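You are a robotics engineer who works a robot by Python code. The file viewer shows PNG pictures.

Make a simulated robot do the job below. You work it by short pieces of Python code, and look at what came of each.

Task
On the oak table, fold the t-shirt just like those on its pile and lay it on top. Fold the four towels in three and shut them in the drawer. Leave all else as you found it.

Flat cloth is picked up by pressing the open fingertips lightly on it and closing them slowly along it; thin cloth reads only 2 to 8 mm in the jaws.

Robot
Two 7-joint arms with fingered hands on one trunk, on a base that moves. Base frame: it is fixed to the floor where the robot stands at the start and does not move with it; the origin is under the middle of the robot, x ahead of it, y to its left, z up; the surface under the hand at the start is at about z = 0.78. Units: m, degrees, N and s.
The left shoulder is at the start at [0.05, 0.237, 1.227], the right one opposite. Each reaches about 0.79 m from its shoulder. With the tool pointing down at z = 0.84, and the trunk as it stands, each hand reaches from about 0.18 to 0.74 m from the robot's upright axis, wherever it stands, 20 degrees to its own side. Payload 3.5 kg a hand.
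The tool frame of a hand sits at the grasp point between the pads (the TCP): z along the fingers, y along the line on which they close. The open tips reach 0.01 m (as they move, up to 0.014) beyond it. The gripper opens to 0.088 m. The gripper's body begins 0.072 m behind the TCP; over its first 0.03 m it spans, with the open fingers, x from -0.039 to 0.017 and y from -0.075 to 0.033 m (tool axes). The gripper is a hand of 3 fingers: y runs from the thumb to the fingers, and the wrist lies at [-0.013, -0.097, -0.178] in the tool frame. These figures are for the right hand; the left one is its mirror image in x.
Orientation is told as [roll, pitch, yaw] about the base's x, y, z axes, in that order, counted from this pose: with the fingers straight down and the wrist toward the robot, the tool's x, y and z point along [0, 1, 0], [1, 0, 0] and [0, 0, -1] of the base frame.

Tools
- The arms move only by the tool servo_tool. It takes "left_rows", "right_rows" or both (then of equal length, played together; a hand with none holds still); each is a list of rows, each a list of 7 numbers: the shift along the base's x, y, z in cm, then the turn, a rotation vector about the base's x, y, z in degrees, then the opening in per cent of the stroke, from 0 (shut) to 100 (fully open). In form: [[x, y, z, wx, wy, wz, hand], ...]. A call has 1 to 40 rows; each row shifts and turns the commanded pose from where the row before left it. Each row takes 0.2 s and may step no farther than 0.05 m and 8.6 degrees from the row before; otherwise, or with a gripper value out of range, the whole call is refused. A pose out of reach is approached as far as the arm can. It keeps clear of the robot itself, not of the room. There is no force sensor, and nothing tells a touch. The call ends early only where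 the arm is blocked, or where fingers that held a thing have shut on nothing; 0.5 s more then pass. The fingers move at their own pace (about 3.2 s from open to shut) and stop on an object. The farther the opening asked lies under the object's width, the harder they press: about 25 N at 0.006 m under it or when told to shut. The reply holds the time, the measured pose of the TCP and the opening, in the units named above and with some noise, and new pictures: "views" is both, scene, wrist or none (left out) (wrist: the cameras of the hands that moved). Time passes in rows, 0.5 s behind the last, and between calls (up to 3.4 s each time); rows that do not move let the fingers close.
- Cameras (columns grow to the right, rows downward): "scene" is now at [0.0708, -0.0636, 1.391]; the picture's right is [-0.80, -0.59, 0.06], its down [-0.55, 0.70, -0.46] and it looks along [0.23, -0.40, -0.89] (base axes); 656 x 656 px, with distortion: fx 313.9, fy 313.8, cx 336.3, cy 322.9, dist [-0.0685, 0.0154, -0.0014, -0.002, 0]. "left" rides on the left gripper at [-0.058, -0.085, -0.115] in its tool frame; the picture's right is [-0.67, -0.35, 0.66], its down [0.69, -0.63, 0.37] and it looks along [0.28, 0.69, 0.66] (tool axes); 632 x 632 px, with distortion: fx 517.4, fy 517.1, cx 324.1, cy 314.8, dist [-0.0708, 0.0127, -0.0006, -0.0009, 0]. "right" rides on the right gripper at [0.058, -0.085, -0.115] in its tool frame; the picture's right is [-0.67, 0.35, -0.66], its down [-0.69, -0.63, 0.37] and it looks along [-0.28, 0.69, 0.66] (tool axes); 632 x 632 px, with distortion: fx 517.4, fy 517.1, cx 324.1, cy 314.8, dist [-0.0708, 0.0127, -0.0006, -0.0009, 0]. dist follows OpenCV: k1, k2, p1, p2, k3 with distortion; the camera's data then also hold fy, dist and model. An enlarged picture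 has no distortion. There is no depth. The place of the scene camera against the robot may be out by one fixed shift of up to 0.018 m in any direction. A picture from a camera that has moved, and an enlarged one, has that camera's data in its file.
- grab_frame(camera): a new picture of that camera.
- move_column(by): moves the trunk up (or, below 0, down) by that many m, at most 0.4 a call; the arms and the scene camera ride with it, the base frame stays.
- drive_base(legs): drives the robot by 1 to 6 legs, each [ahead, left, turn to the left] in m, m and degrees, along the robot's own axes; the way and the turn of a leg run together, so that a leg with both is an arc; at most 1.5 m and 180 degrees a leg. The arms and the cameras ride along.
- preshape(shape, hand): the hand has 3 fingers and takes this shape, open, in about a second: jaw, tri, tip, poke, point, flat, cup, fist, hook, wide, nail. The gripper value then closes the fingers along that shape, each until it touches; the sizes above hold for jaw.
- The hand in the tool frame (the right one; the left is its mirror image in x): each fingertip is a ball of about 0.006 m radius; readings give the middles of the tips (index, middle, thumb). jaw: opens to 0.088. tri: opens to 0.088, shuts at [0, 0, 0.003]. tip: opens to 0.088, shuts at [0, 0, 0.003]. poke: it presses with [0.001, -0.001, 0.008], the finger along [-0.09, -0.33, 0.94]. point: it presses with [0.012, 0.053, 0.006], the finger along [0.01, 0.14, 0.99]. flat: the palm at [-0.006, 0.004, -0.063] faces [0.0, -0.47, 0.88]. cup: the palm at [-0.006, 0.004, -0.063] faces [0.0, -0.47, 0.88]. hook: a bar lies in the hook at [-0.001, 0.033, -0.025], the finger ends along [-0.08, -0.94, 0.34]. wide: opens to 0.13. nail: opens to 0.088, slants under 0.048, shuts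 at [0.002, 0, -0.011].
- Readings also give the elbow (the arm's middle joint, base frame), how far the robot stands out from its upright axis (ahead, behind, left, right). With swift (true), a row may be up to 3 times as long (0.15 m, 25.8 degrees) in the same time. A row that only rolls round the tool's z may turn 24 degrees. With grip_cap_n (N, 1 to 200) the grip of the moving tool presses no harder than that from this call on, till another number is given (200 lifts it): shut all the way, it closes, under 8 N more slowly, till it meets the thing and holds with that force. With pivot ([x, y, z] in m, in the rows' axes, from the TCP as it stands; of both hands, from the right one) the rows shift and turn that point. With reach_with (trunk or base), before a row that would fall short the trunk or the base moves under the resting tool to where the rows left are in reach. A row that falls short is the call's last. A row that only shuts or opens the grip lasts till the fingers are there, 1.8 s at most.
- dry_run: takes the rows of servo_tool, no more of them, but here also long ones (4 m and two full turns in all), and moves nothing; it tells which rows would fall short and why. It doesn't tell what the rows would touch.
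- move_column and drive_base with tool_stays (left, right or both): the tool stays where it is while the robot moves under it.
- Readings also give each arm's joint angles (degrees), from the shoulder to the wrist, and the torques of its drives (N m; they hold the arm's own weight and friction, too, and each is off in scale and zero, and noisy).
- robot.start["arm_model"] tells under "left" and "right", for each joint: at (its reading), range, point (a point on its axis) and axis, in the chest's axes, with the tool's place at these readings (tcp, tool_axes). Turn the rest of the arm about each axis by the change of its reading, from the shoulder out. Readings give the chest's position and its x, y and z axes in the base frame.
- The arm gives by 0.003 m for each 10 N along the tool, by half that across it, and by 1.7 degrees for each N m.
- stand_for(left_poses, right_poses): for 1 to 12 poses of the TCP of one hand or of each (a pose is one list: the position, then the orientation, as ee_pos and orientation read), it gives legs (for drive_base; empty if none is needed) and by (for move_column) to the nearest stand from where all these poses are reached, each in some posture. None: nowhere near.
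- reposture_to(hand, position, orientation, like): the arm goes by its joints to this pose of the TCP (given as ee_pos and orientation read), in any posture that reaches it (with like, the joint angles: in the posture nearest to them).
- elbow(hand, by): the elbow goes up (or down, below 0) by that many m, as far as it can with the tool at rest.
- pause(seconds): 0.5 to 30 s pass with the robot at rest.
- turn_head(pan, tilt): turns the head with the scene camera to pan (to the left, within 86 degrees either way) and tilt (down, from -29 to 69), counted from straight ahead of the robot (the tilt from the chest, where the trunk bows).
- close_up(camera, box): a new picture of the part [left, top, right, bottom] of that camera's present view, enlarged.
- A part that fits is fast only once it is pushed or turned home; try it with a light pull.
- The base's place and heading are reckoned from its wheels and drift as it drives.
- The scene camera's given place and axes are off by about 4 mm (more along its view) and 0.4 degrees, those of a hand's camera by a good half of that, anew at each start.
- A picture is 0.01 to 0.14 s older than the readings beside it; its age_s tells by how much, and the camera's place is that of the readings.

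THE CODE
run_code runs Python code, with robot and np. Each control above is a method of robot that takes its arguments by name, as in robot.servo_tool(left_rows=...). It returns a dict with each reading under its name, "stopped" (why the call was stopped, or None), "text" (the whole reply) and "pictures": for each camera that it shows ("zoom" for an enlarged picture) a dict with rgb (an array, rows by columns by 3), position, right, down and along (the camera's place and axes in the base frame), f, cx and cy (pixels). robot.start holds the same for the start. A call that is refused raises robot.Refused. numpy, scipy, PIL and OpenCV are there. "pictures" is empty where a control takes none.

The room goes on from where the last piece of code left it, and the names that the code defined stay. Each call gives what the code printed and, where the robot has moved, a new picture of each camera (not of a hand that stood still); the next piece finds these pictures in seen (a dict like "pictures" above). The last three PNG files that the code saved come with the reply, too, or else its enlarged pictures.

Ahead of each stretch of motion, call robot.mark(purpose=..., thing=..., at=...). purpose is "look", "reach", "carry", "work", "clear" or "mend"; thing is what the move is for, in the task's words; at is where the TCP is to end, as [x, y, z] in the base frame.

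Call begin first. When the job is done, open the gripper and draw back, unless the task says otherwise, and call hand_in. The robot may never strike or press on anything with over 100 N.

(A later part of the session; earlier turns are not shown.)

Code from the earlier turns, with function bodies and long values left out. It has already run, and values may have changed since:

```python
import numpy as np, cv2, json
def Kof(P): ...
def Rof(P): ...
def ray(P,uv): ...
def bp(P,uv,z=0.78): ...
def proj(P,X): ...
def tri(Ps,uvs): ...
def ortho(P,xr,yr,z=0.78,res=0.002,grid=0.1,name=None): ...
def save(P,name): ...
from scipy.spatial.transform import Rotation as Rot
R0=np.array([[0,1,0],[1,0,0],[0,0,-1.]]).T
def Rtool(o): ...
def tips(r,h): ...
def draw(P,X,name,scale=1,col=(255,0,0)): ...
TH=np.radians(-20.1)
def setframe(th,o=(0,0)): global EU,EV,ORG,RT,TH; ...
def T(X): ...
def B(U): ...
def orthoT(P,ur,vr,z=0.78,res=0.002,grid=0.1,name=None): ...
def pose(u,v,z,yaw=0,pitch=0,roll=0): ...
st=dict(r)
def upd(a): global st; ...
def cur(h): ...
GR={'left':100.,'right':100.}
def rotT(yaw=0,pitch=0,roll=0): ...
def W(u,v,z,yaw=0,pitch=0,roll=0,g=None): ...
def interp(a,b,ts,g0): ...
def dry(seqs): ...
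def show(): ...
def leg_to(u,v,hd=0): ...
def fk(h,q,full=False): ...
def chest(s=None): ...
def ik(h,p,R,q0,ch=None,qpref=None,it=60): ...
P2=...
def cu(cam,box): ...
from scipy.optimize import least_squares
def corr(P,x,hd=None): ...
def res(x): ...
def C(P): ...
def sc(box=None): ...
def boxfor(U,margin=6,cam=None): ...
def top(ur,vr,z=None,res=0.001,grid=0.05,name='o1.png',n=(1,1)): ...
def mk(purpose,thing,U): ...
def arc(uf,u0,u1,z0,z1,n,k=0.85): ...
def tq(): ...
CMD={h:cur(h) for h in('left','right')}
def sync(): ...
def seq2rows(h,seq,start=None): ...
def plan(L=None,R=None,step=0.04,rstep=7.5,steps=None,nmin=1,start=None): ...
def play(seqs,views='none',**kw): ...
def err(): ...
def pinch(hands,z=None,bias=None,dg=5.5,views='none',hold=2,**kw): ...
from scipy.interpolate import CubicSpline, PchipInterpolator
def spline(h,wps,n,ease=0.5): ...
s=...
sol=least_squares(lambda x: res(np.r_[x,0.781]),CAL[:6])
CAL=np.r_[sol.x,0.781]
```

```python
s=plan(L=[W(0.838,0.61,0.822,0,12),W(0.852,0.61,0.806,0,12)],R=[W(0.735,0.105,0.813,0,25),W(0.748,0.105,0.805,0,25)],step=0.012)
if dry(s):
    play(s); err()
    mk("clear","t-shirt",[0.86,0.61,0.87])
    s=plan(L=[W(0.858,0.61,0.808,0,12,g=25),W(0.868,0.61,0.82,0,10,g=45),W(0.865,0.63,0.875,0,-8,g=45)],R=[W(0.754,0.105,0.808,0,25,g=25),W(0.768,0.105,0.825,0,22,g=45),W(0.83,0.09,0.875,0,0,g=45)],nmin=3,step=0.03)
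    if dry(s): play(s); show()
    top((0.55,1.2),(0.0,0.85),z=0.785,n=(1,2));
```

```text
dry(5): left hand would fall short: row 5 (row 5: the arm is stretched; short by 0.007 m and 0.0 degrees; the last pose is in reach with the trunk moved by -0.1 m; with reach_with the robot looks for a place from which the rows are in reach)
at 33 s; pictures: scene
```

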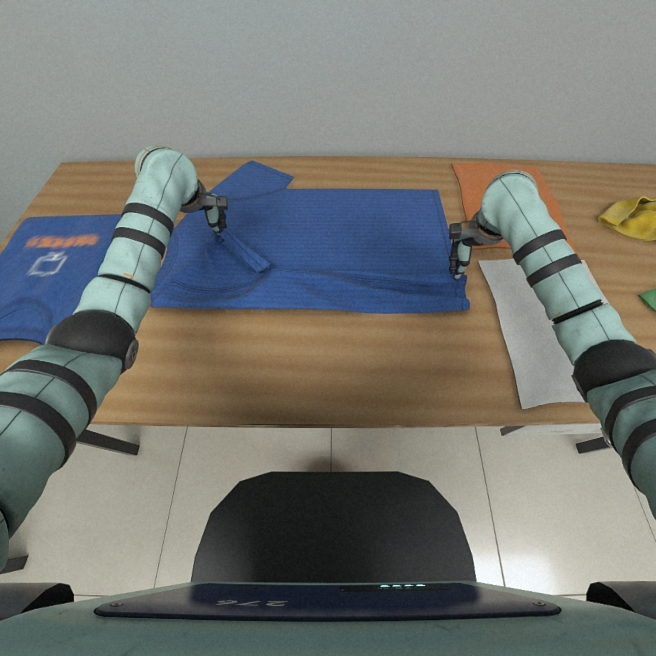

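```python
s1=plan(L=[W(0.838,0.61,0.822,0,6),W(0.852,0.61,0.806,0,3)],R=[W(0.735,0.105,0.813,0,25),W(0.748,0.105,0.805,0,25)],step=0.012)
Lw=[W(0.858,0.61,0.808,0,2,g=25),W(0.868,0.61,0.82,0,0,g=45),W(0.88,0.64,0.885,0,-12,g=45)];Rw=[W(0.754,0.105,0.808,0,25,g=25),W(0.768,0.105,0.825,0,22,g=45),W(0.85,0.08,0.885,0,-3,g=45)]
if dry(plan(L=Lw,R=Rw,nmin=3,step=0.03,start=s1)):
    play(s1); err()
    mk("clear","t-shirt",[0.88,0.64,0.885])
    play(plan(L=Lw,R=Rw,nmin=3,step=0.03)); show()
    top((0.55,1.2),(0.0,0.85),z=0.785,n=(1,2));
```

```text
dry(15): every row is in reach
left cmd [0.852 0.61  0.806] meas-cmd mm [ 0.3  1.1 -0.2] deg [0.1 0.3 0. ] w 0.0037 tq [17.39, 6.07, 2.89, 3.89] tipz [0.8017 0.8034 0.807 ]
right cmd [0.748 0.105 0.805] meas-cmd mm [ 0.6  0.5 -0.5] deg [ 0.5  0.2 -0.1] w 0.0044 tq [15.57, 3.77, 2.79, 4.16] tipz [0.798  0.7996 0.8051]
left T [0.88   0.6408 0.8846] rpy [  0.2 -12.    0.1] w 0.0389 elbow [0.461 0.678 0.998] q [55.2, 25.3, -6.4, 57.9, 38.2, -64.6, 26.8]
right T [0.8509 0.0814 0.885 ] rpy [ 0.3 -2.9  0.3] w 0.0363 elbow [0.462 0.012 1.018] q [57.0, 32.8, -18.8, 61.3, 53.3, -75.6, 37.5]
base [0.1538 0.3573] -0.1 chest [0.1659 0.359  1.1575] bow 7.6 travel [-0.234, 0.22] out [0.78, 0.26, 0.38, 0.42] clock 41.8
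at 42 s; pictures: scene, right, left, o1.png
```

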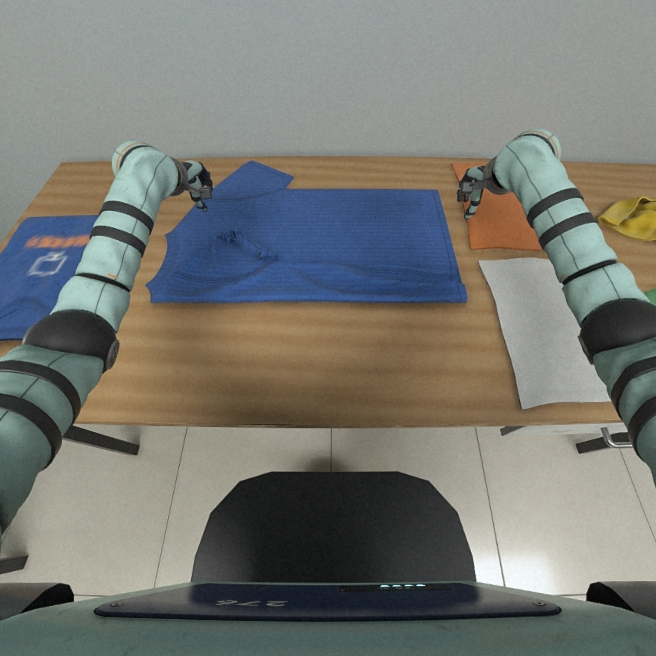

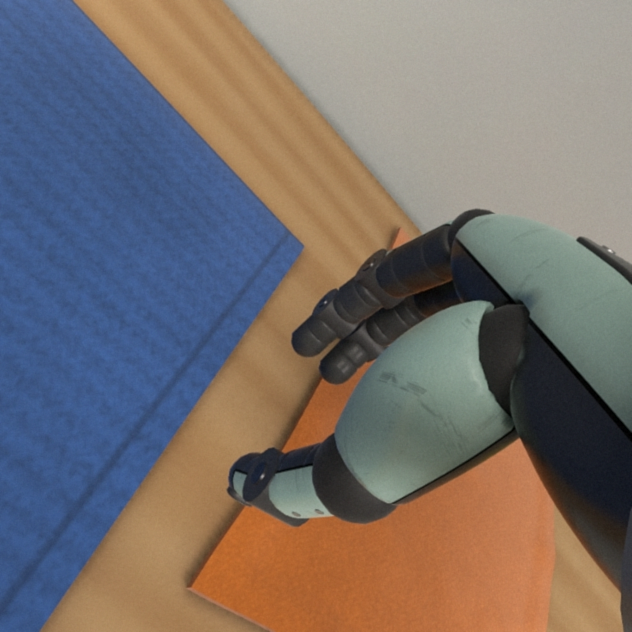

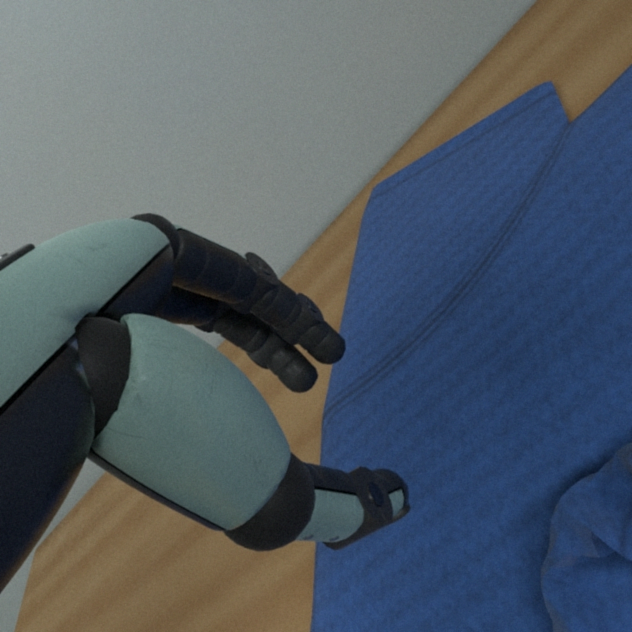

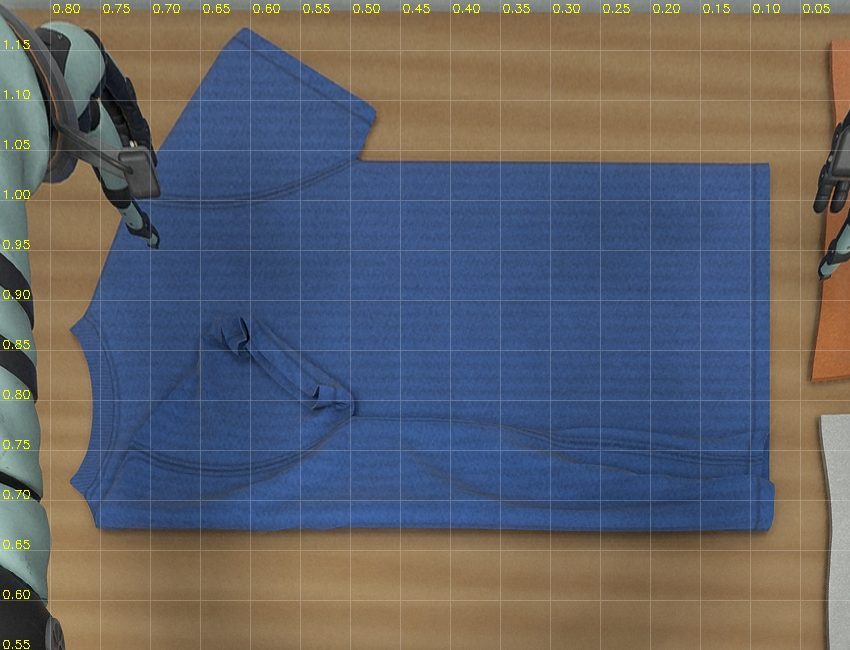

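```python
save(sc([370,220,480,330]),'z1.png'); save(sc([190,200,300,310]),'z2.png')
```

```text
at 42 s; pictures: z1.png, z2.png
```

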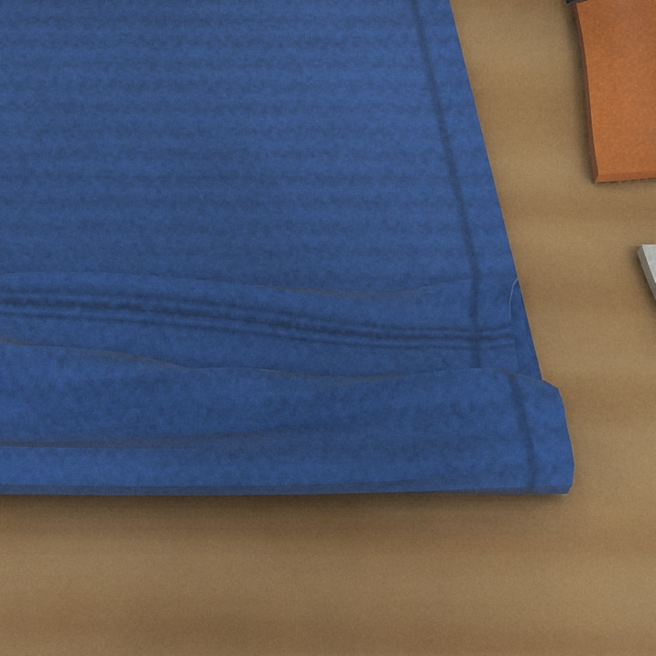

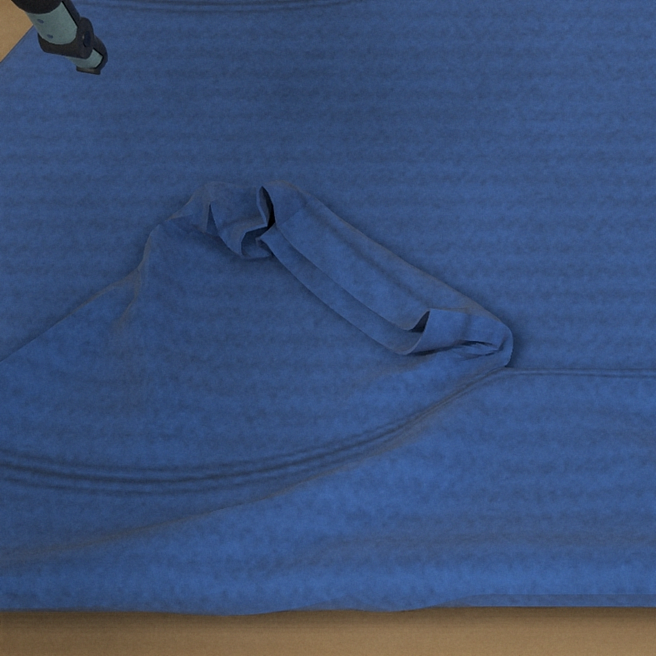

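```python
def sf(L=None,R=None):
    kw={}
    if L: kw['left_poses']=L
    if R: kw['right_poses']=R
    a=robot.stand_for(**kw)
    if a['legs'] is None: return None
    x,y,h=st['robot x, y, heading']; p=np.array([x,y,0.])
    for l in a['legs']:
        p+=Rot.from_euler('z',h,degrees=True).apply([l[0],l[1],0]); h+=l[2]
    return T(p)[:2].round(3),round(h-np.degrees(TH),1),a['by']
for u in (0.95,1.0,1.05,1.08,1.11,1.14,1.18,1.25,1.35):
    print(u,sf([pose(u,.61,.789)],[pose(min(u,1.02),.105,.789)]), sf([pose(u,.61,.789)]))
for u in (0.9,0.93,0.96,0.99,1.02):
    print(u,robot.dry_run(left_rows=seq2rows('left',[W(u,0.61,0.789)]))['text'].split('\n')[0][:260])
```

```text
0.95 (array([0.229, 0.357]), np.float64(-0.1), -0.2) (array([0.229, 0.357]), np.float64(-0.1), -0.2)
1.0 (array([0.304, 0.357]), np.float64(-0.1), -0.1) (array([0.304, 0.357]), np.float64(-15.0), -0.1)
1.05 (array([0.304, 0.357]), np.float64(-0.1), -0.1) (array([0.304, 0.357]), np.float64(-30.0), -0.1)
1.08 None (array([0.304, 0.432]), np.float64(-30.0), -0.1)
1.11 None (array([0.304, 0.432]), np.float64(-30.0), -0.1)
1.14 None (array([0.304, 0.432]), np.float64(-30.0), -0.1)
1.18 None None
1.25 None None
1.35 None None
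0.9 left hand would fall short: row 1 (row 1: the arm is stretched; short by 0.031 m and 4.0 degrees; the last pose is in reach with the trunk moved by -0.1 m; with reach_with the robot looks for a place from which the rows are in reach)
0.93 left hand would fall short: row 1 (row 1: the arm is stretched; short by 0.057 m and 6.0 degrees; the last pose is in reach with the trunk moved by -0.15 m; with reach_with the robot looks for a place from which the rows are in reach)
0.96 left hand would fall short: row 1 (row 1: the arm is stretched; short by 0.079 m and 7.0 degrees; the last pose is in reach with the trunk moved by -0.2 m; with reach_with the robot looks for a place from which the rows are in reach)
0.99 left hand would fall short: row 1 (row 1: the arm is stretched; short by 0.104 m and 8.0 degrees; the last pose is in reach with the trunk moved by -0.2 m; with reach_with the robot looks for a place from which the rows are in reach)
1.02 left hand would fall short: row 1 (row 1: the arm is stretched; short by 0.128 m and 9.0 degrees; no clear posture reaches the last pose from here; it does with the base 0.1 m ahead and 0.0 to the left and the trunk moved by -0.15; with reach_with the robot lo
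at 42 s; pictures: scene
```

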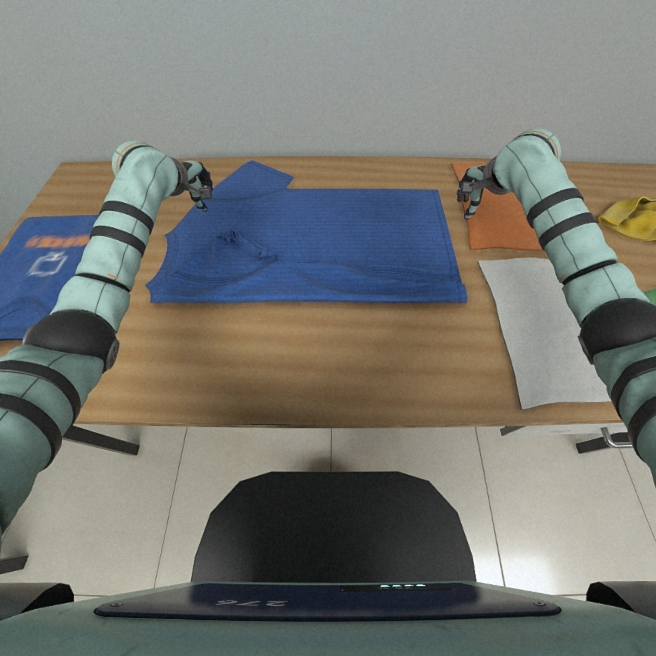

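```python
mk("reach","t-shirt",[1.12,0.61,0.79])
CH=[(0.0,-0.0073,1.2186,4.1),(-0.06,0.011,1.1575,7.6)]
a=upd(robot.move_column(by=-0.16,tool_stays='both')); show(); sync()
for u in (1.05,1.08,1.11,1.14):
    print(u,sf([pose(u,.61,.789)],[pose(min(u,1.02),.105,.789)]), sf([pose(u,.61,.789)]))
```

```text
left T [0.8794 0.6413 0.8886] rpy [  0.3 -12.3   0. ] w 0.0389 elbow [0.545 0.695 0.841] q [72.4, 33.2, 5.9, 88.8, 57.7, -112.1, 46.9]
right T [0.8496 0.0809 0.8854] rpy [ 0.3 -3.   0.2] w 0.0363 elbow [ 0.538 -0.026  0.879] q [74.6, 46.1, -7.7, 89.0, 78.6, -118.6, 62.6]
base [0.1538 0.3574] -0.1 chest [0.2359 0.3583 0.9813] bow 21.6 travel [-0.074, 0.38] out [0.78, 0.26, 0.4, 0.46] clock 44.9
1.05 (array([0.304, 0.357]), np.float64(-0.1), 0.0) (array([0.304, 0.357]), np.float64(-15.0), 0.0)
1.08 (array([0.304, 0.357]), np.float64(-0.1), 0.0) (array([0.304, 0.357]), np.float64(-30.0), 0.0)
1.11 (array([0.304, 0.357]), np.float64(-15.0), 0.0) (array([0.304, 0.432]), np.float64(-30.0), 0.0)
1.14 (array([0.304, 0.357]), np.float64(-15.0), 0.0) (array([0.304, 0.432]), np.float64(-30.0), 0.0)
at 45 s; pictures: scene, left
```

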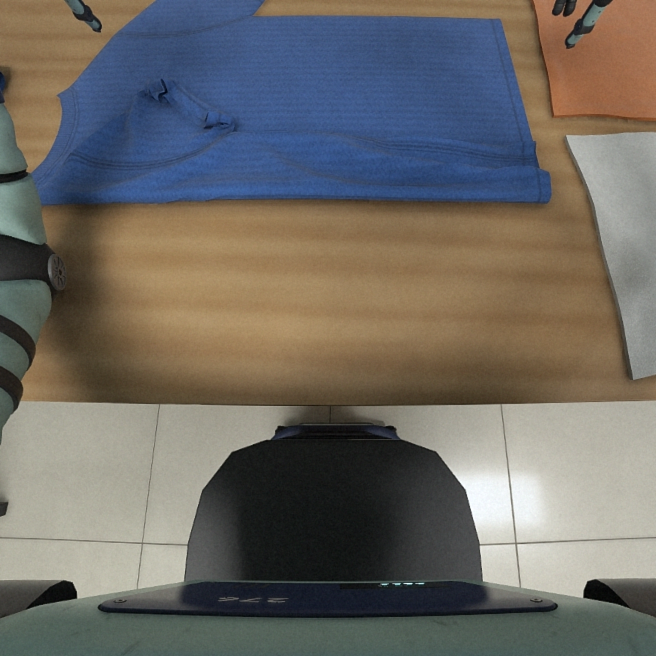

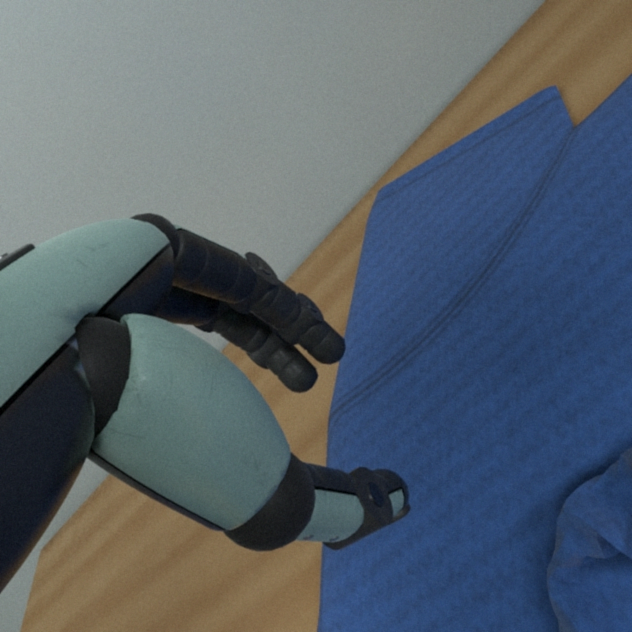

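```python
CH.append((-0.22,0.0821,0.9813,21.6))
P=sc(); print(T(P['position']))
for z in (0.1,0.2,0.3,0.4,0.5):
    print(z,T(bp(P,[[232,452],[436,450],[203,490],[465,490]],z))[:,:2].ravel()-[0.154,0.357]*4, T(bp(C(P2),[[245,491],[417,490],[213,520],[455,520]],z))[:,:2].ravel()-[0.154,0.357]*4)
print(T(bp(P,[[330,582],[110,603]],0.78)),T(bp(P,[[330,582],[110,603]],0.755)))
def chest_at(u,v,hd,tz):
    A=np.array(sorted(CH)); f=lambda k: np.polyval(np.polyfit(A[:,0],A[:,k],2),tz)
    Rz=rotT(hd); return B([u,v,0])+Rz.apply([f(1),0,f(2)]), (Rz*Rot.from_euler('y',f(3),degrees=True)).as_matrix()
qs=[60,35,-5,60,55,-80,40]
for (u,hd,tz) in [(0.265,-13,-0.22),(0.265,-10,-0.22),(0.265,-8,-0.25),(0.265,-10,-0.25),(0.28,-10,-0.22)]:
    ch=chest_at(u,0.385,hd,tz); print(u,hd,tz)
    for h,w in (('left',W(1.123,0.61,0.789)),('right',W(1.02,0.105,0.789))):
        q,e,er,pts=ik(h,w[0],w[1],qs,ch); print('  ',h,q.round(0),round(e,4),round(er,1),T(pts[3]).round(3),T(pts[1]).round(3))
```

```text
[0.4164 0.3517 1.1198]
0.1 [ 0.1376  0.3226  0.1432 -0.3057  0.0264  0.4034  0.0262 -0.3868] [ 0.224   0.344   0.2276 -0.2998  0.1258  0.4466  0.1256 -0.426 ]
0.2 [ 0.1499  0.2905  0.1548 -0.2763  0.0496  0.3634  0.0494 -0.3494] [ 0.2161  0.3172  0.2194 -0.2772  0.1255  0.4119  0.1252 -0.3937]
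0.3 [ 0.1621  0.2583  0.1665 -0.2468  0.0727  0.3233  0.0726 -0.312 ] [ 0.2082  0.2904  0.2112 -0.2545  0.1251  0.3772  0.1249 -0.3613]
0.4 [ 0.1743  0.2262  0.1782 -0.2173  0.0959  0.2832  0.0957 -0.2746] [ 0.2003  0.2636  0.2031 -0.2319  0.1248  0.3426  0.1246 -0.329 ]
0.5 [ 0.1866  0.194   0.1899 -0.1879  0.119   0.2431  0.1189 -0.2372] [ 0.1924  0.2369  0.1949 -0.2092  0.1244  0.3079  0.1243 -0.2966]
[[0.2573 0.3596 0.78  ]
 [0.2347 0.569  0.78  ]] [[0.2456 0.3602 0.755 ]
 [0.2213 0.5849 0.755 ]]
0.265 -13 -0.22
   left [ 83.  43.  -6.  41.  53. -83.  32.] 0.0 0.0 [0.746 0.644 0.908] [0.457 0.584 0.976]
   right [ 93.  20. -17.  40.  53. -82.  32.] 0.0 0.0 [0.642 0.069 0.912] [0.353 0.127 0.98 ]
0.265 -10 -0.22
   left [ 89.  39.  -9.  32.  51. -78.  28.] 0.0 0.0 [0.742 0.636 0.927] [0.447 0.593 0.978]
   right [ 88.  24. -15.  49.  54. -87.  35.] 0.0 0.0 [0.647 0.06  0.893] [0.366 0.131 0.979]
0.265 -8 -0.25
   left [ 93.  39.  -8.  40.  53. -88.  34.] 0.0 0.0 [0.75  0.648 0.89 ] [0.457 0.597 0.94 ]
   right [  88.   29.  -12.   61.   59. -100.   43.] 0.0 0.0 [0.666 0.047 0.847] [0.391 0.132 0.94 ]
0.265 -10 -0.25
   left [ 90.  42.  -6.  45.  55. -90.  36.] 0.0 0.0 [0.754 0.651 0.88 ] [0.463 0.59  0.939]
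   right [ 91.  26. -13.  58.  58. -98.  41.] 0.0 0.0 [0.662 0.049 0.855] [0.382 0.128 0.941]
0.28 -10 -0.22
   left [ 83.  40.  -7.  44.  53. -85.  34.] 0.0 0.0 [0.748 0.653 0.901] [0.461 0.594 0.976]
   right [ 85.  25. -15.  57.  55. -92.  39.] 0.0 0.0 [0.654 0.05  0.876] [0.38  0.131 0.978]
at 45 s; pictures: none, as the robot has not moved
```

```python
def pre(w,u,v,hd):
    """pose w, as wanted after driving to (u,v,hd) -> the pose to take now"""
    x,y,h=st['robot x, y, heading']; Rn=Rot.from_euler('z',h,degrees=True)*rotT(hd).inv()
    return (np.array([x,y,0])+Rn.apply(w[0]-B([u,v,0])),Rn*w[1],w[2])
def drive(u,v,hd,**kw):
    a=upd(robot.drive_base(legs=[leg_to(u,v,hd)],**kw)); sync(); return a
def head(pan,tilt): return upd(robot.turn_head(pan=pan,tilt=tilt))
tb=(0.27,0.385,-10)
s=plan(L=[pre(W(1.115,0.61,0.85,g=34),*tb)],R=[pre(W(1.015,0.105,0.85,g=34),*tb)],step=0.03)
if dry(s):
    play(s); show()
    drive(*tb); head(8,30); show()
    top((0.55,1.2),(0.0,0.85),z=0.783,n=(1,2));
```

```text
dry(6): every row is in reach
left T [0.949  0.7255 0.8474] rpy [-0.1  0.6  9.9] w 0.0304 elbow [0.579 0.689 0.933] q [90.3, 38.3, 1.5, 42.2, 48.9, -94.3, 33.3]
right T [0.9374 0.2119 0.8501] rpy [-0.2  0.5  9.6] w 0.031 elbow [0.591 0.09  0.923] q [93.1, 28.5, -19.3, 54.0, 63.8, -97.5, 43.3]
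base [0.1537 0.3574] -0.1 chest [0.2387 0.3596 0.9804] bow 21.8 travel [-0.074, 0.38] out [0.85, 0.26, 0.42, 0.34] clock 46.5
left T [1.1157 0.6032 0.8464] rpy [-0.1  0.5 -0.5] w 0.0304 elbow [0.745 0.635 0.931] q [89.9, 38.3, 1.6, 42.8, 48.9, -94.4, 33.4]
right T [1.0118 0.1    0.8496] rpy [-0.2  0.3 -0.8] w 0.031 elbow [0.648 0.042 0.922] q [92.9, 28.5, -19.3, 54.3, 63.7, -97.4, 43.4]
base [0.2613 0.3859] -10.6 chest [0.3515 0.3715 0.9804] bow 21.8 travel [-0.077, 0.378] out [0.85, 0.26, 0.42, 0.34] clock 49.6
at 50 s; pictures: scene, right, left, o1.png
```

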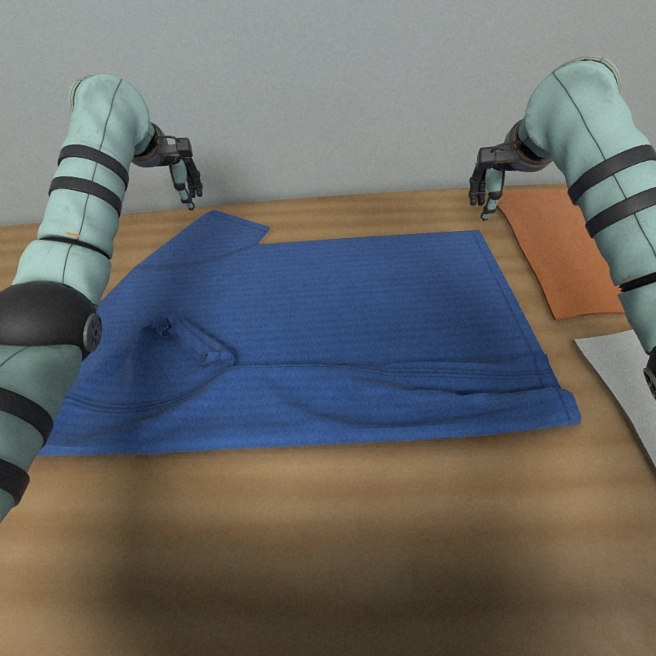

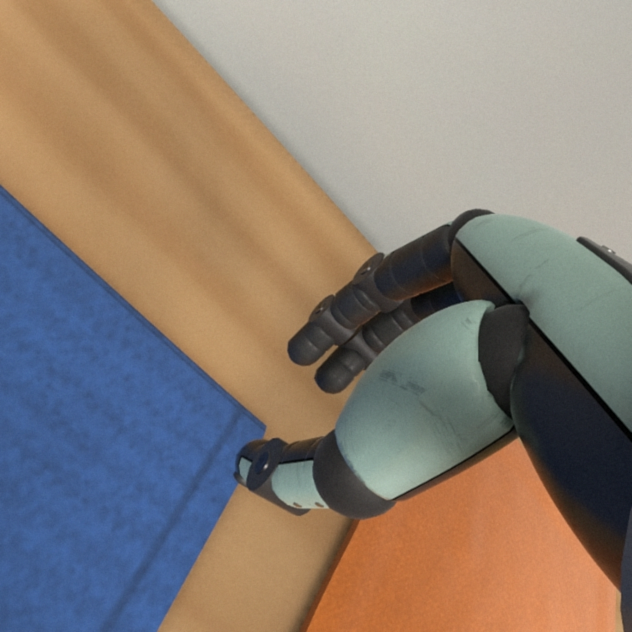

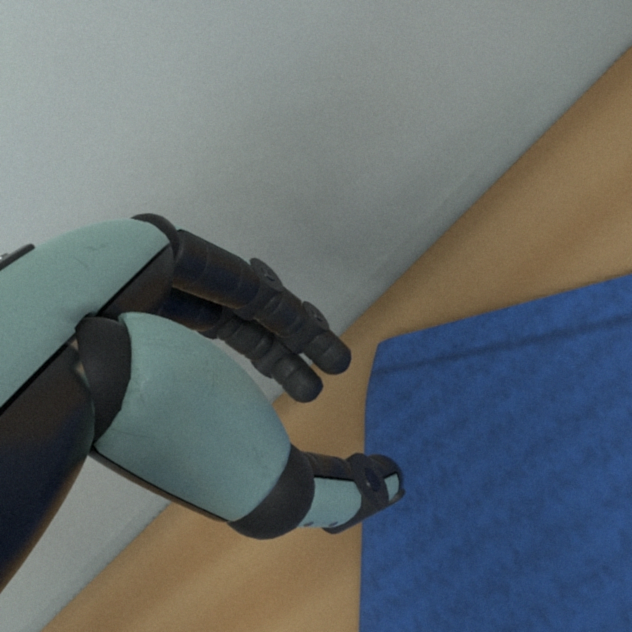

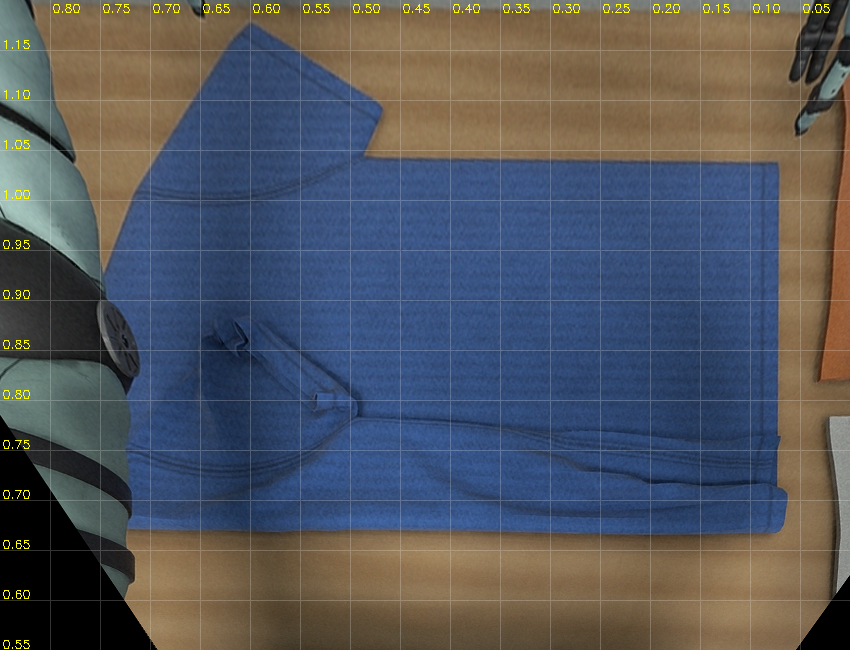

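```python
print(T(bp(seen['right'],[[266,428]],0.781)),T(bp(seen['left'],[[380,343]],0.785)))
hc=T(bp(seen['right'],[[266,428]],0.781))[0]; sp=T(bp(seen['left'],[[380,343]],0.785))[0]
Lg=[sp[0]-0.040,sp[1]-0.004]; Rg=[hc[0]-0.019,hc[1]+0.022]; print(Lg,Rg)
s=plan(L=[W(*Lg,0.81),W(*Lg,0.789)],R=[W(*Rg,0.81),W(*Rg,0.789)],steps=[0.02,0.008])
if dry(s):
    play(s); err()
    pinch(['left','right'],bias={'left':-0.9,'right':-0.9}); err()
    mk("work","t-shirt",[0.758,0.60,0.81])
    play(plan(L=[W(Lg[0]-0.022,Lg[1],0.825)],R=[W(Rg[0]-0.017,Rg[1],0.812)],step=0.012)); err(); show()
```

```text
[[1.0425 0.077  0.781 ]] [[1.1757 0.6029 0.785 ]]
[np.float64(1.1357136001220416), np.float64(0.5988743259148647)] [np.float64(1.02346331881986), np.float64(0.09898600916269659)]
dry(6): every row is in reach
left cmd [1.1357 0.5989 0.789 ] meas-cmd mm [0.3 0.1 2. ] deg [-0.2  0.  -0. ] w 0.0301 tq [16.54, 5.22, 1.43, 2.12] tipz [0.788  0.788  0.7883]
right cmd [1.0235 0.099  0.789 ] meas-cmd mm [-0.8 -0.   1.9] deg [-0.2  0.  -0.2] w 0.0312 tq [15.72, 2.07, 1.58, 2.44] tipz [0.7882 0.7883 0.7885]
left cmd [1.1222 0.5989 0.789 ] meas-cmd mm [0.1 0.8 1.9] deg [-0.2  0.  -0. ] w 0.0 tq [15.67, 5.7, 1.85, 1.9] tipz [0.787  0.7884 0.7895]
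right cmd [1.01  0.099 0.789] meas-cmd mm [-0.6 -0.1  1.4] deg [-0.2 -0.1 -0.3] w 0.0042 tq [16.39, 2.73, 2.03, 2.49] tipz [0.7874 0.7879 0.7898]
STOPPED: stopped in row 4 (left hand): the held thing left the tool; the commanded pose is now the measured one
clock: 54.6
left_ee_pos: [1.2537, 0.1697, 0.8229]
left_orientation: [-0.2, 0.0, -20.6]
left_width: 0.0
left_shape: jaw
left_fingertips: [[-0.0058, 0.0002, 0.0026], [0.0087, -0.0015, 0.0025], [0.0012, 0.0023, 0.002]]
left_joint angles: [86.4, 37.2, 1.7, 45.6, 47.8, -92.5, 34.4]
left_joint torques: [18.5, 7.57, 2.56, 3.26, -0.07, -0.04, 0.1]
left_elbow: [0.917, 0.335, 0.912]
right_ee_pos: [0.977, -0.2606, 0.8109]
right_orientation: [-0.3, 0.0, -20.8]
right_width: 0.0044
right_shape: jaw
right_fingertips: [[0.0049, 0.0063, 0.003], [-0.0092, 0.0073, 0.0025], [-0.0026, -0.0031, 0.0]]
right_joint angles: [87.3, 28.5, -19.7, 58.3, 61.5, -93.9, 42.7]
right_joint torques: [18.79, 3.29, 2.77, 3.35, -0.1, 0.2, 0.05]
right_elbow: [0.611, -0.191, 0.894]
left joints allow a turn about the tool's z of: [30.0, -40.0]
right joints allow a turn about the tool's z of: [60.0, -40.0]
trunk travel left (down, up): [-0.077, 0.378]
robot x, y, heading: [0.3801, 0.2695, -31.1]
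stands out: [0.83, 0.26, 0.41, 0.35]
chest position: [0.4594, 0.2245, 0.9805]
chest axes: [[0.7961, -0.4783, -0.3707], [0.5148, 0.8573, -0.0005], [0.318, -0.1904, 0.9288]]
head pan, tilt: [8.1, 30.1]
stopped in row 4 (left hand): the held thing left the tool; the commanded pose is now the measured one
left cmd [1.1144 0.599  0.8229] meas-cmd mm [0. 0. 0.] deg [0. 0. 0.] w 0.0 tq [18.5, 7.57, 2.56, 3.26] tipz [0.8203 0.8204 0.8209]
right cmd [1.0063 0.0989 0.8109] meas-cmd mm [0. 0. 0.] deg [0. 0. 0.] w 0.0044 tq [18.79, 3.29, 2.77, 3.35] tipz [0.8079 0.8084 0.8109]
left T [1.1144 0.599  0.8229] rpy [-0.2  0.  -0.1] w 0.0 elbow [0.741 0.636 0.912] q [86.4, 37.2, 1.7, 45.6, 47.8, -92.5, 34.4]
right T [1.0063 0.0989 0.8109] rpy [-0.3  0.  -0.3] w 0.0044 elbow [0.639 0.036 0.894] q [87.3, 28.5, -19.7, 58.3, 61.5, -93.9, 42.7]
base [0.2613 0.3858] -10.6 chest [0.3514 0.3715 0.9805] bow 21.8 travel [-0.077, 0.378] out [0.83, 0.26, 0.41, 0.35] clock 54.6
at 55 s; pictures: scene, right, left
```

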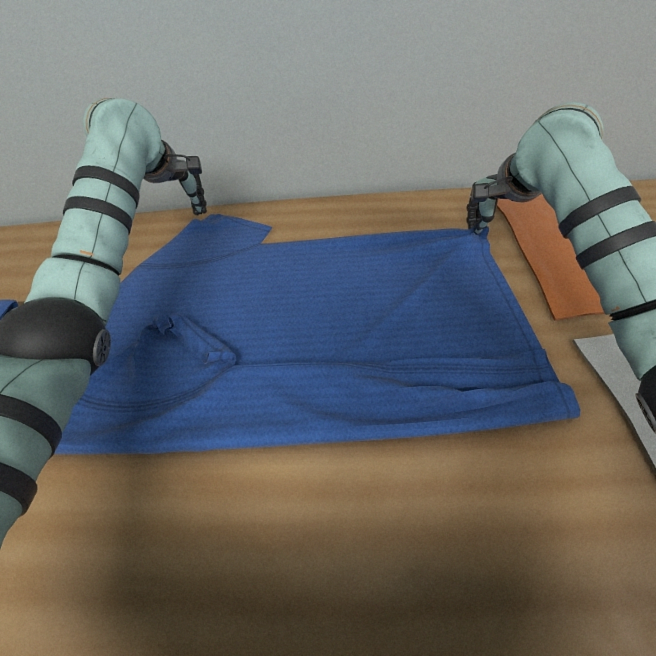

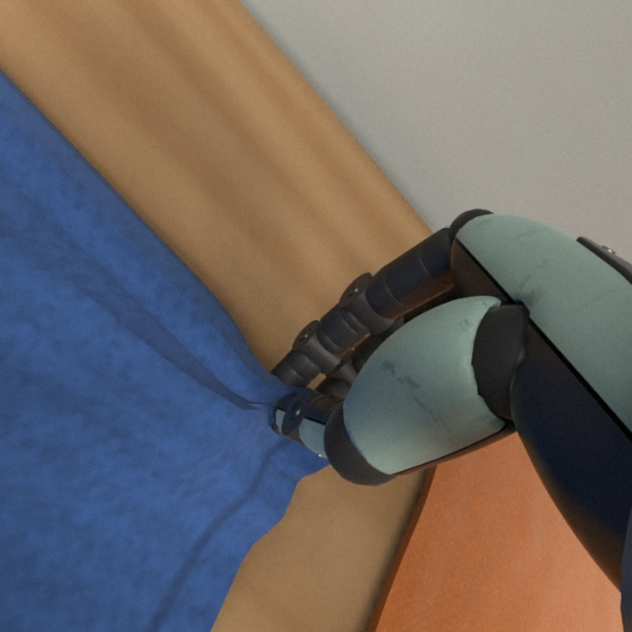

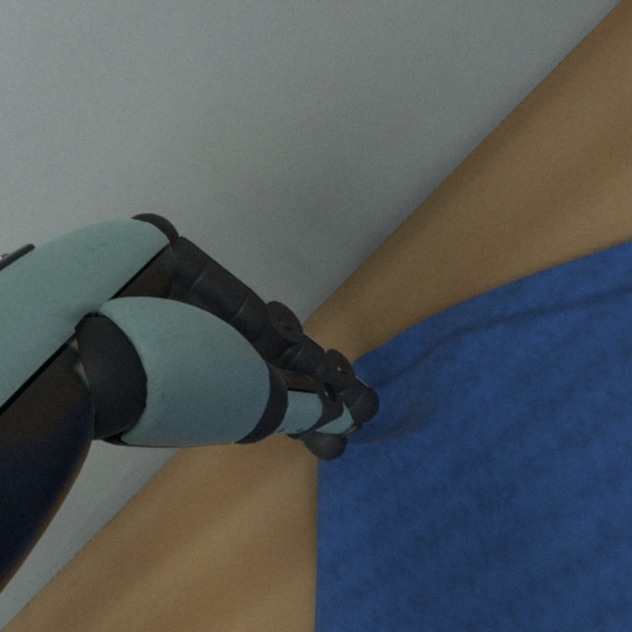

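```python
mk("mend","t-shirt",[1.11,0.595,0.789])
a=play(plan(L=[W(1.112,0.596,0.818,g=50)],nmin=3),views='wrist'); err()
save(cu('left',[220,280,480,540]),'z1.png')
top((0.95,1.2),(0.42,0.78),z=0.785,res=0.0005,grid=0.02);
```

```text
left cmd [1.112 0.596 0.818] meas-cmd mm [-0.9 -1.   0.2] deg [-0.2  0.1 -0.1] w 0.0436 tq [18.43, 6.99, 2.56, 3.56] tipz [0.8156 0.8147 0.8165]
right cmd [1.0063 0.0989 0.8109] meas-cmd mm [ 0.1  0.3 -0.3] deg [ 0.1 -0.   0. ] w 0.0044 tq [18.25, 3.28, 2.66, 3.58] tipz [0.8076 0.8081 0.8106]
at 57 s; pictures: scene, left, z1.png, o1.png
```

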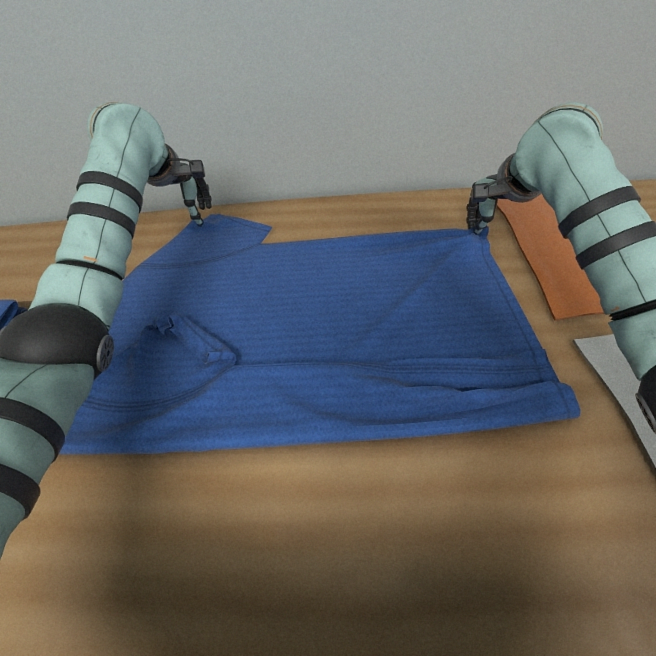

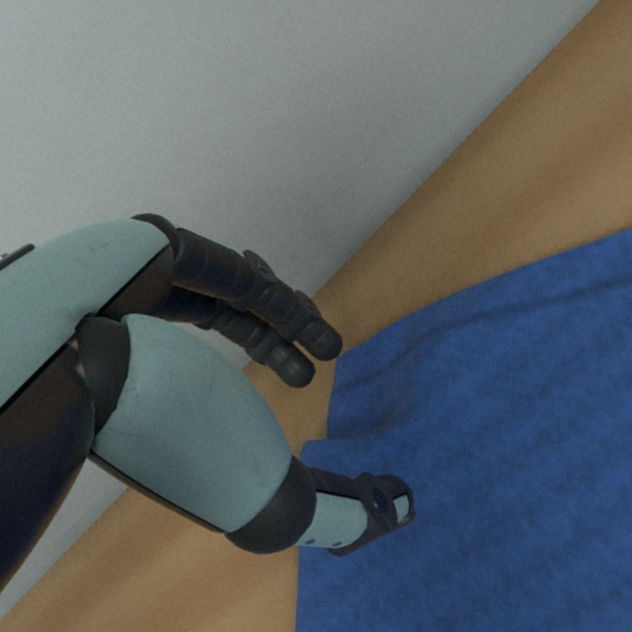

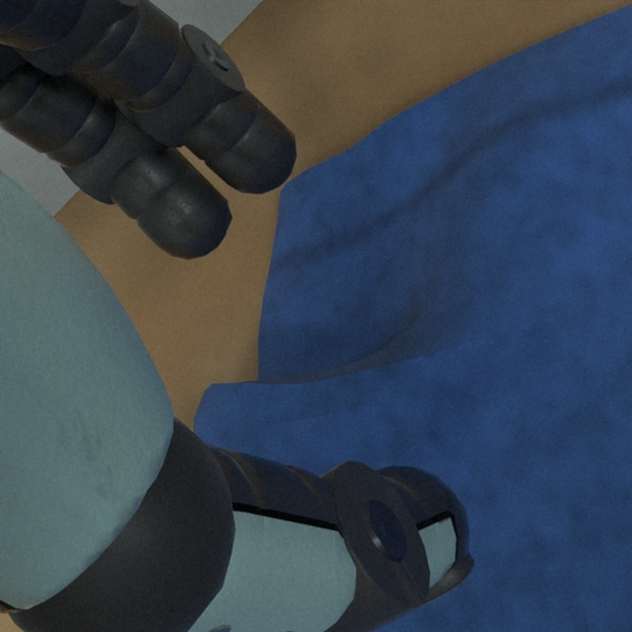

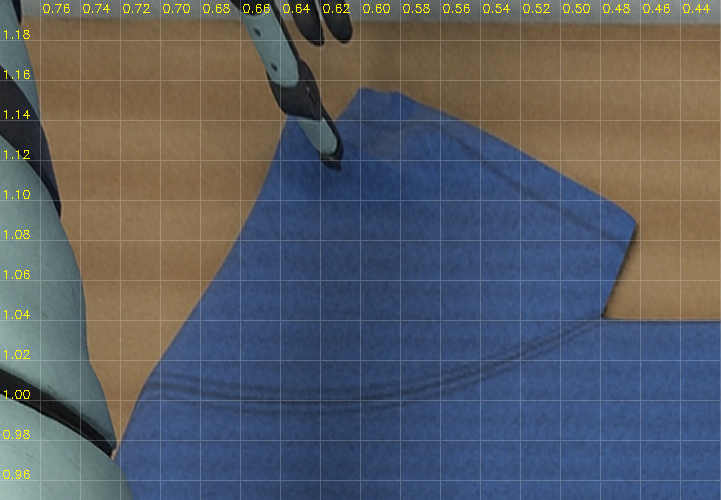

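```python
play(plan(L=[W(1.113,0.603,0.789)],step=0.008)); err()
pinch(['left'],bias={'left':-0.7}); err()
if st['left_width']>0.0015:
    mk("work","t-shirt",[0.772,0.60,0.81])
    play(plan(L=[W(1.09,0.603,0.825)],step=0.012)); err()
```

```text
left cmd [1.113 0.603 0.789] meas-cmd mm [-1.4 -0.8  1.8] deg [-0.2  0.  -0.1] w 0.044 tq [15.02, 6.31, 2.31, 2.28] tipz [0.7882 0.7874 0.7891]
right cmd [1.0063 0.0989 0.8109] meas-cmd mm [-0.3 -0.   0. ] deg [ 0.1 -0.   0. ] w 0.0044 tq [18.13, 2.95, 2.58, 3.54] tipz [0.8079 0.8084 0.8109]
left cmd [1.0976 0.603  0.789 ] meas-cmd mm [-1.1 -0.9  1.5] deg [-0.2  0.  -0. ] w 0.0066 tq [15.64, 6.59, 2.5, 2.51] tipz [0.7875 0.7891 0.7905]
right cmd [1.0063 0.0989 0.8109] meas-cmd mm [-0.1  0.2 -0.2] deg [ 0.1 -0.   0. ] w 0.004 tq [18.44, 3.23, 2.69, 3.67] tipz [0.8077 0.8074 0.8106]
left cmd [1.09  0.603 0.825] meas-cmd mm [-0.9 -1.   0.1] deg [-0.2  0.1 -0.1] w 0.0048 tq [17.76, 8.34, 2.92, 3.57] tipz [0.8222 0.8237 0.8237]
right cmd [1.0063 0.0989 0.8109] meas-cmd mm [ 0.2  0.2 -0.3] deg [ 0.1 -0.   0. ] w 0.004 tq [18.32, 2.93, 2.64, 3.68] tipz [0.8076 0.8073 0.811 ]
at 62 s; pictures: scene, left
```

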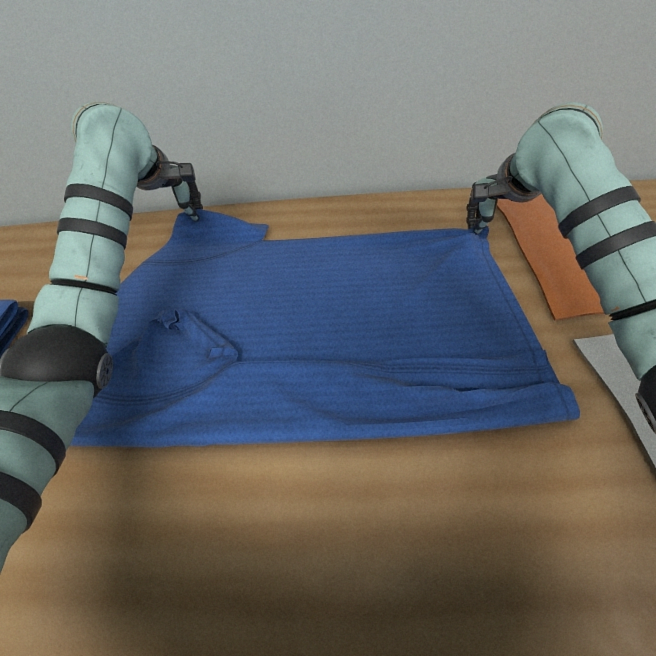

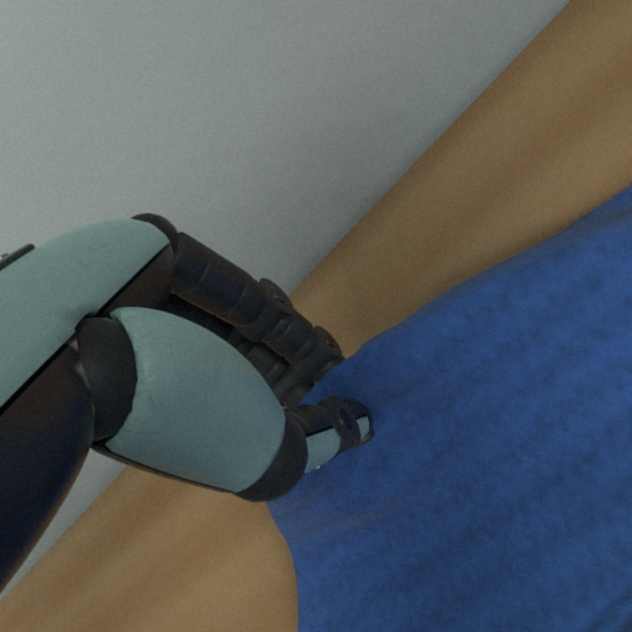

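```python
s={'left':spline('left',[[1.06,0.603,0.875],[1.02,0.603,0.91],[0.98,0.603,0.93]],7),'right':spline('right',[[0.99,0.098,0.83],[0.965,0.097,0.845],[0.94,0.097,0.852]],7)}
if dry(s):
    play(s); show()
    a=upd(robot.move_column(by=0.09,tool_stays='both')); show(); err()
```

```text
dry(7): every row is in reach
left T [0.9805 0.6032 0.9297] rpy [-0.2  0.1 -0.1] w 0.0048 elbow [0.73  0.621 0.866] q [79.9, 29.4, 21.4, 91.5, 78.3, -161.7, 73.6]
right T [0.9395 0.0968 0.8517] rpy [-0.2  0.  -0.3] w 0.004 elbow [0.616 0.    0.871] q [80.4, 33.8, -15.4, 82.7, 73.2, -115.3, 59.1]
base [0.2614 0.3858] -10.6 chest [0.3514 0.3714 0.9801] bow 21.8 travel [-0.077, 0.378] out [0.76, 0.26, 0.39, 0.39] clock 64.3
left T [0.9795 0.6024 0.929 ] rpy [-0.   0.2 -0.1] w 0.0048 elbow [0.657 0.665 0.934] q [60.0, 30.6, 9.2, 83.3, 57.4, -120.2, 52.4]
right T [0.9397 0.0967 0.8507] rpy [-0.2  0.1 -0.3] w 0.004 elbow [0.567 0.025 0.957] q [68.7, 27.3, -22.0, 65.3, 58.3, -87.8, 42.4]
base [0.2613 0.3858] -10.6 chest [0.307  0.3796 1.0852] bow 12.9 travel [-0.167, 0.288] out [0.76, 0.26, 0.41, 0.38] clock 66.6
left cmd [0.98  0.603 0.93 ] meas-cmd mm [-0.5 -0.6 -1. ] deg [ 0.   0.2 -0. ] w 0.0048 tq [16.34, 7.67, 3.22, 3.43] tipz [0.9261 0.9276 0.9285]
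right cmd [0.94  0.097 0.852] meas-cmd mm [-0.3 -0.3 -1.3] deg [-0.2  0.1 -0.2] w 0.004 tq [17.41, 3.48, 3.27, 3.86] tipz [0.8477 0.8474 0.8511]
at 67 s; pictures: scene, right, left
```

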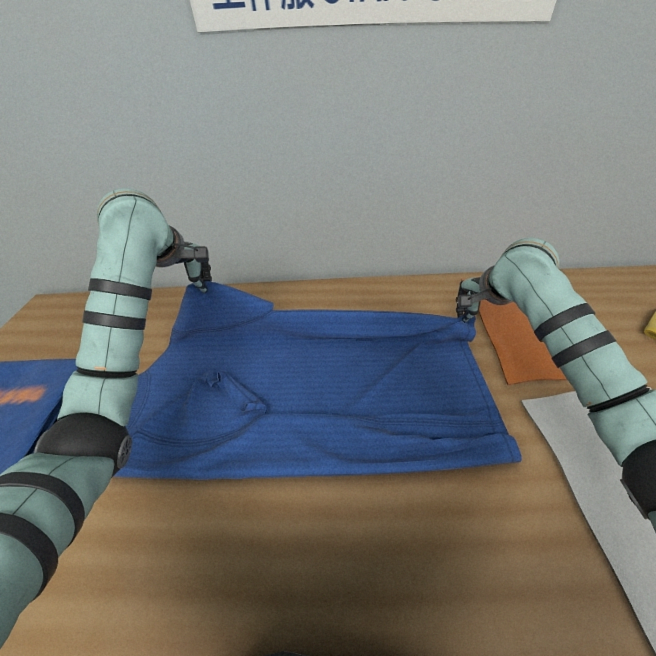

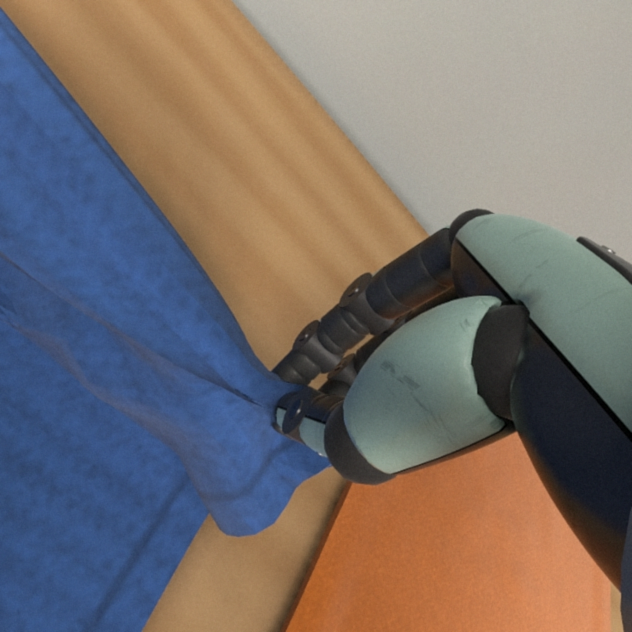

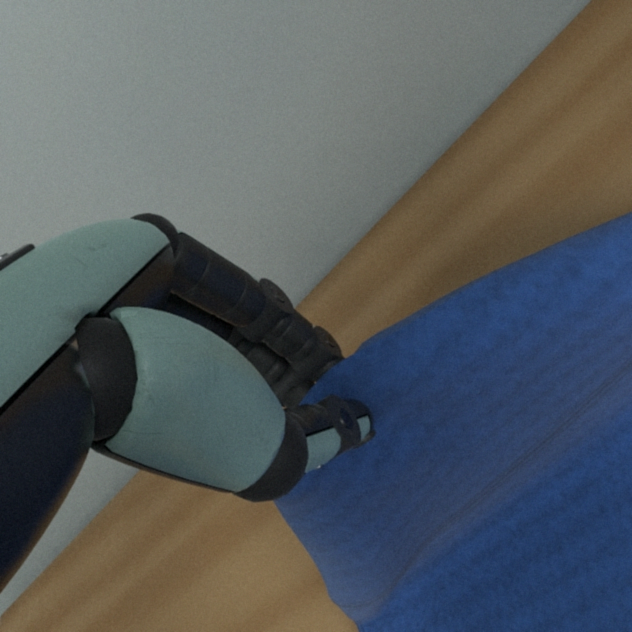

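```python
CH.append((-0.128,0.046,1.0852,12.9))
s={'left':spline('left',[[0.935,0.603,0.937],[0.89,0.603,0.925]],5),'right':spline('right',[[0.915,0.098,0.85],[0.89,0.099,0.842]],5)}
if dry(s):
    play(s)
    a=upd(robot.move_column(by=0.09,tool_stays='both')); show()
    s={'left':spline('left',[[0.84,0.603,0.885,0,-5],[0.795,0.603,0.835,0,-12]],7),'right':spline('right',[[0.875,0.10,0.83,0,-10],[0.862,0.10,0.818,0,-15]],7)}
    if dry(s):
        play(s); head(8,50); show()
        top((0.55,1.1),(0.0,0.85),z=0.787,n=(1,2));
```

```text
dry(5): every row is in reach
STOPPED: the arm was blocked (the scanner: something stands in the trunk's way); the commanded pose is now the measured one
left T [0.8896 0.6021 0.9253] rpy [-0.1  0.2 -0. ] w 0.0048 elbow [0.563 0.682 0.942] q [37.7, 24.7, 7.1, 99.2, 53.3, -116.2, 53.7]
right T [0.8901 0.0983 0.8419] rpy [-0.2  0.  -0.3] w 0.0009 elbow [0.509 0.025 0.998] q [54.7, 25.3, -26.6, 65.2, 51.6, -75.3, 39.2]
base [0.2613 0.3858] -10.6 chest [0.2779 0.3849 1.1629] bow 7.3 travel [-0.241, 0.213] out [0.71, 0.26, 0.41, 0.39] clock 72.3
dry(7): every row is in reach
left T [0.7947 0.6025 0.836 ] rpy [  0.1 -11.7   0.1] w 0.0046 elbow [0.417 0.718 0.881] q [8.4, 22.6, -0.4, 119.7, 31.1, -87.1, 49.0]
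right T [0.8614 0.0996 0.8183] rpy [ -0.2 -14.8  -0. ] w 0.0 elbow [0.446 0.005 0.947] q [39.8, 28.0, -26.8, 81.8, 33.6, -59.1, 42.7]
base [0.2613 0.3858] -10.6 chest [0.2765 0.3851 1.1629] bow 7.2 travel [-0.241, 0.213] out [0.67, 0.26, 0.42, 0.42] clock 76.3
at 76 s; pictures: scene, right, left, o1.png
```

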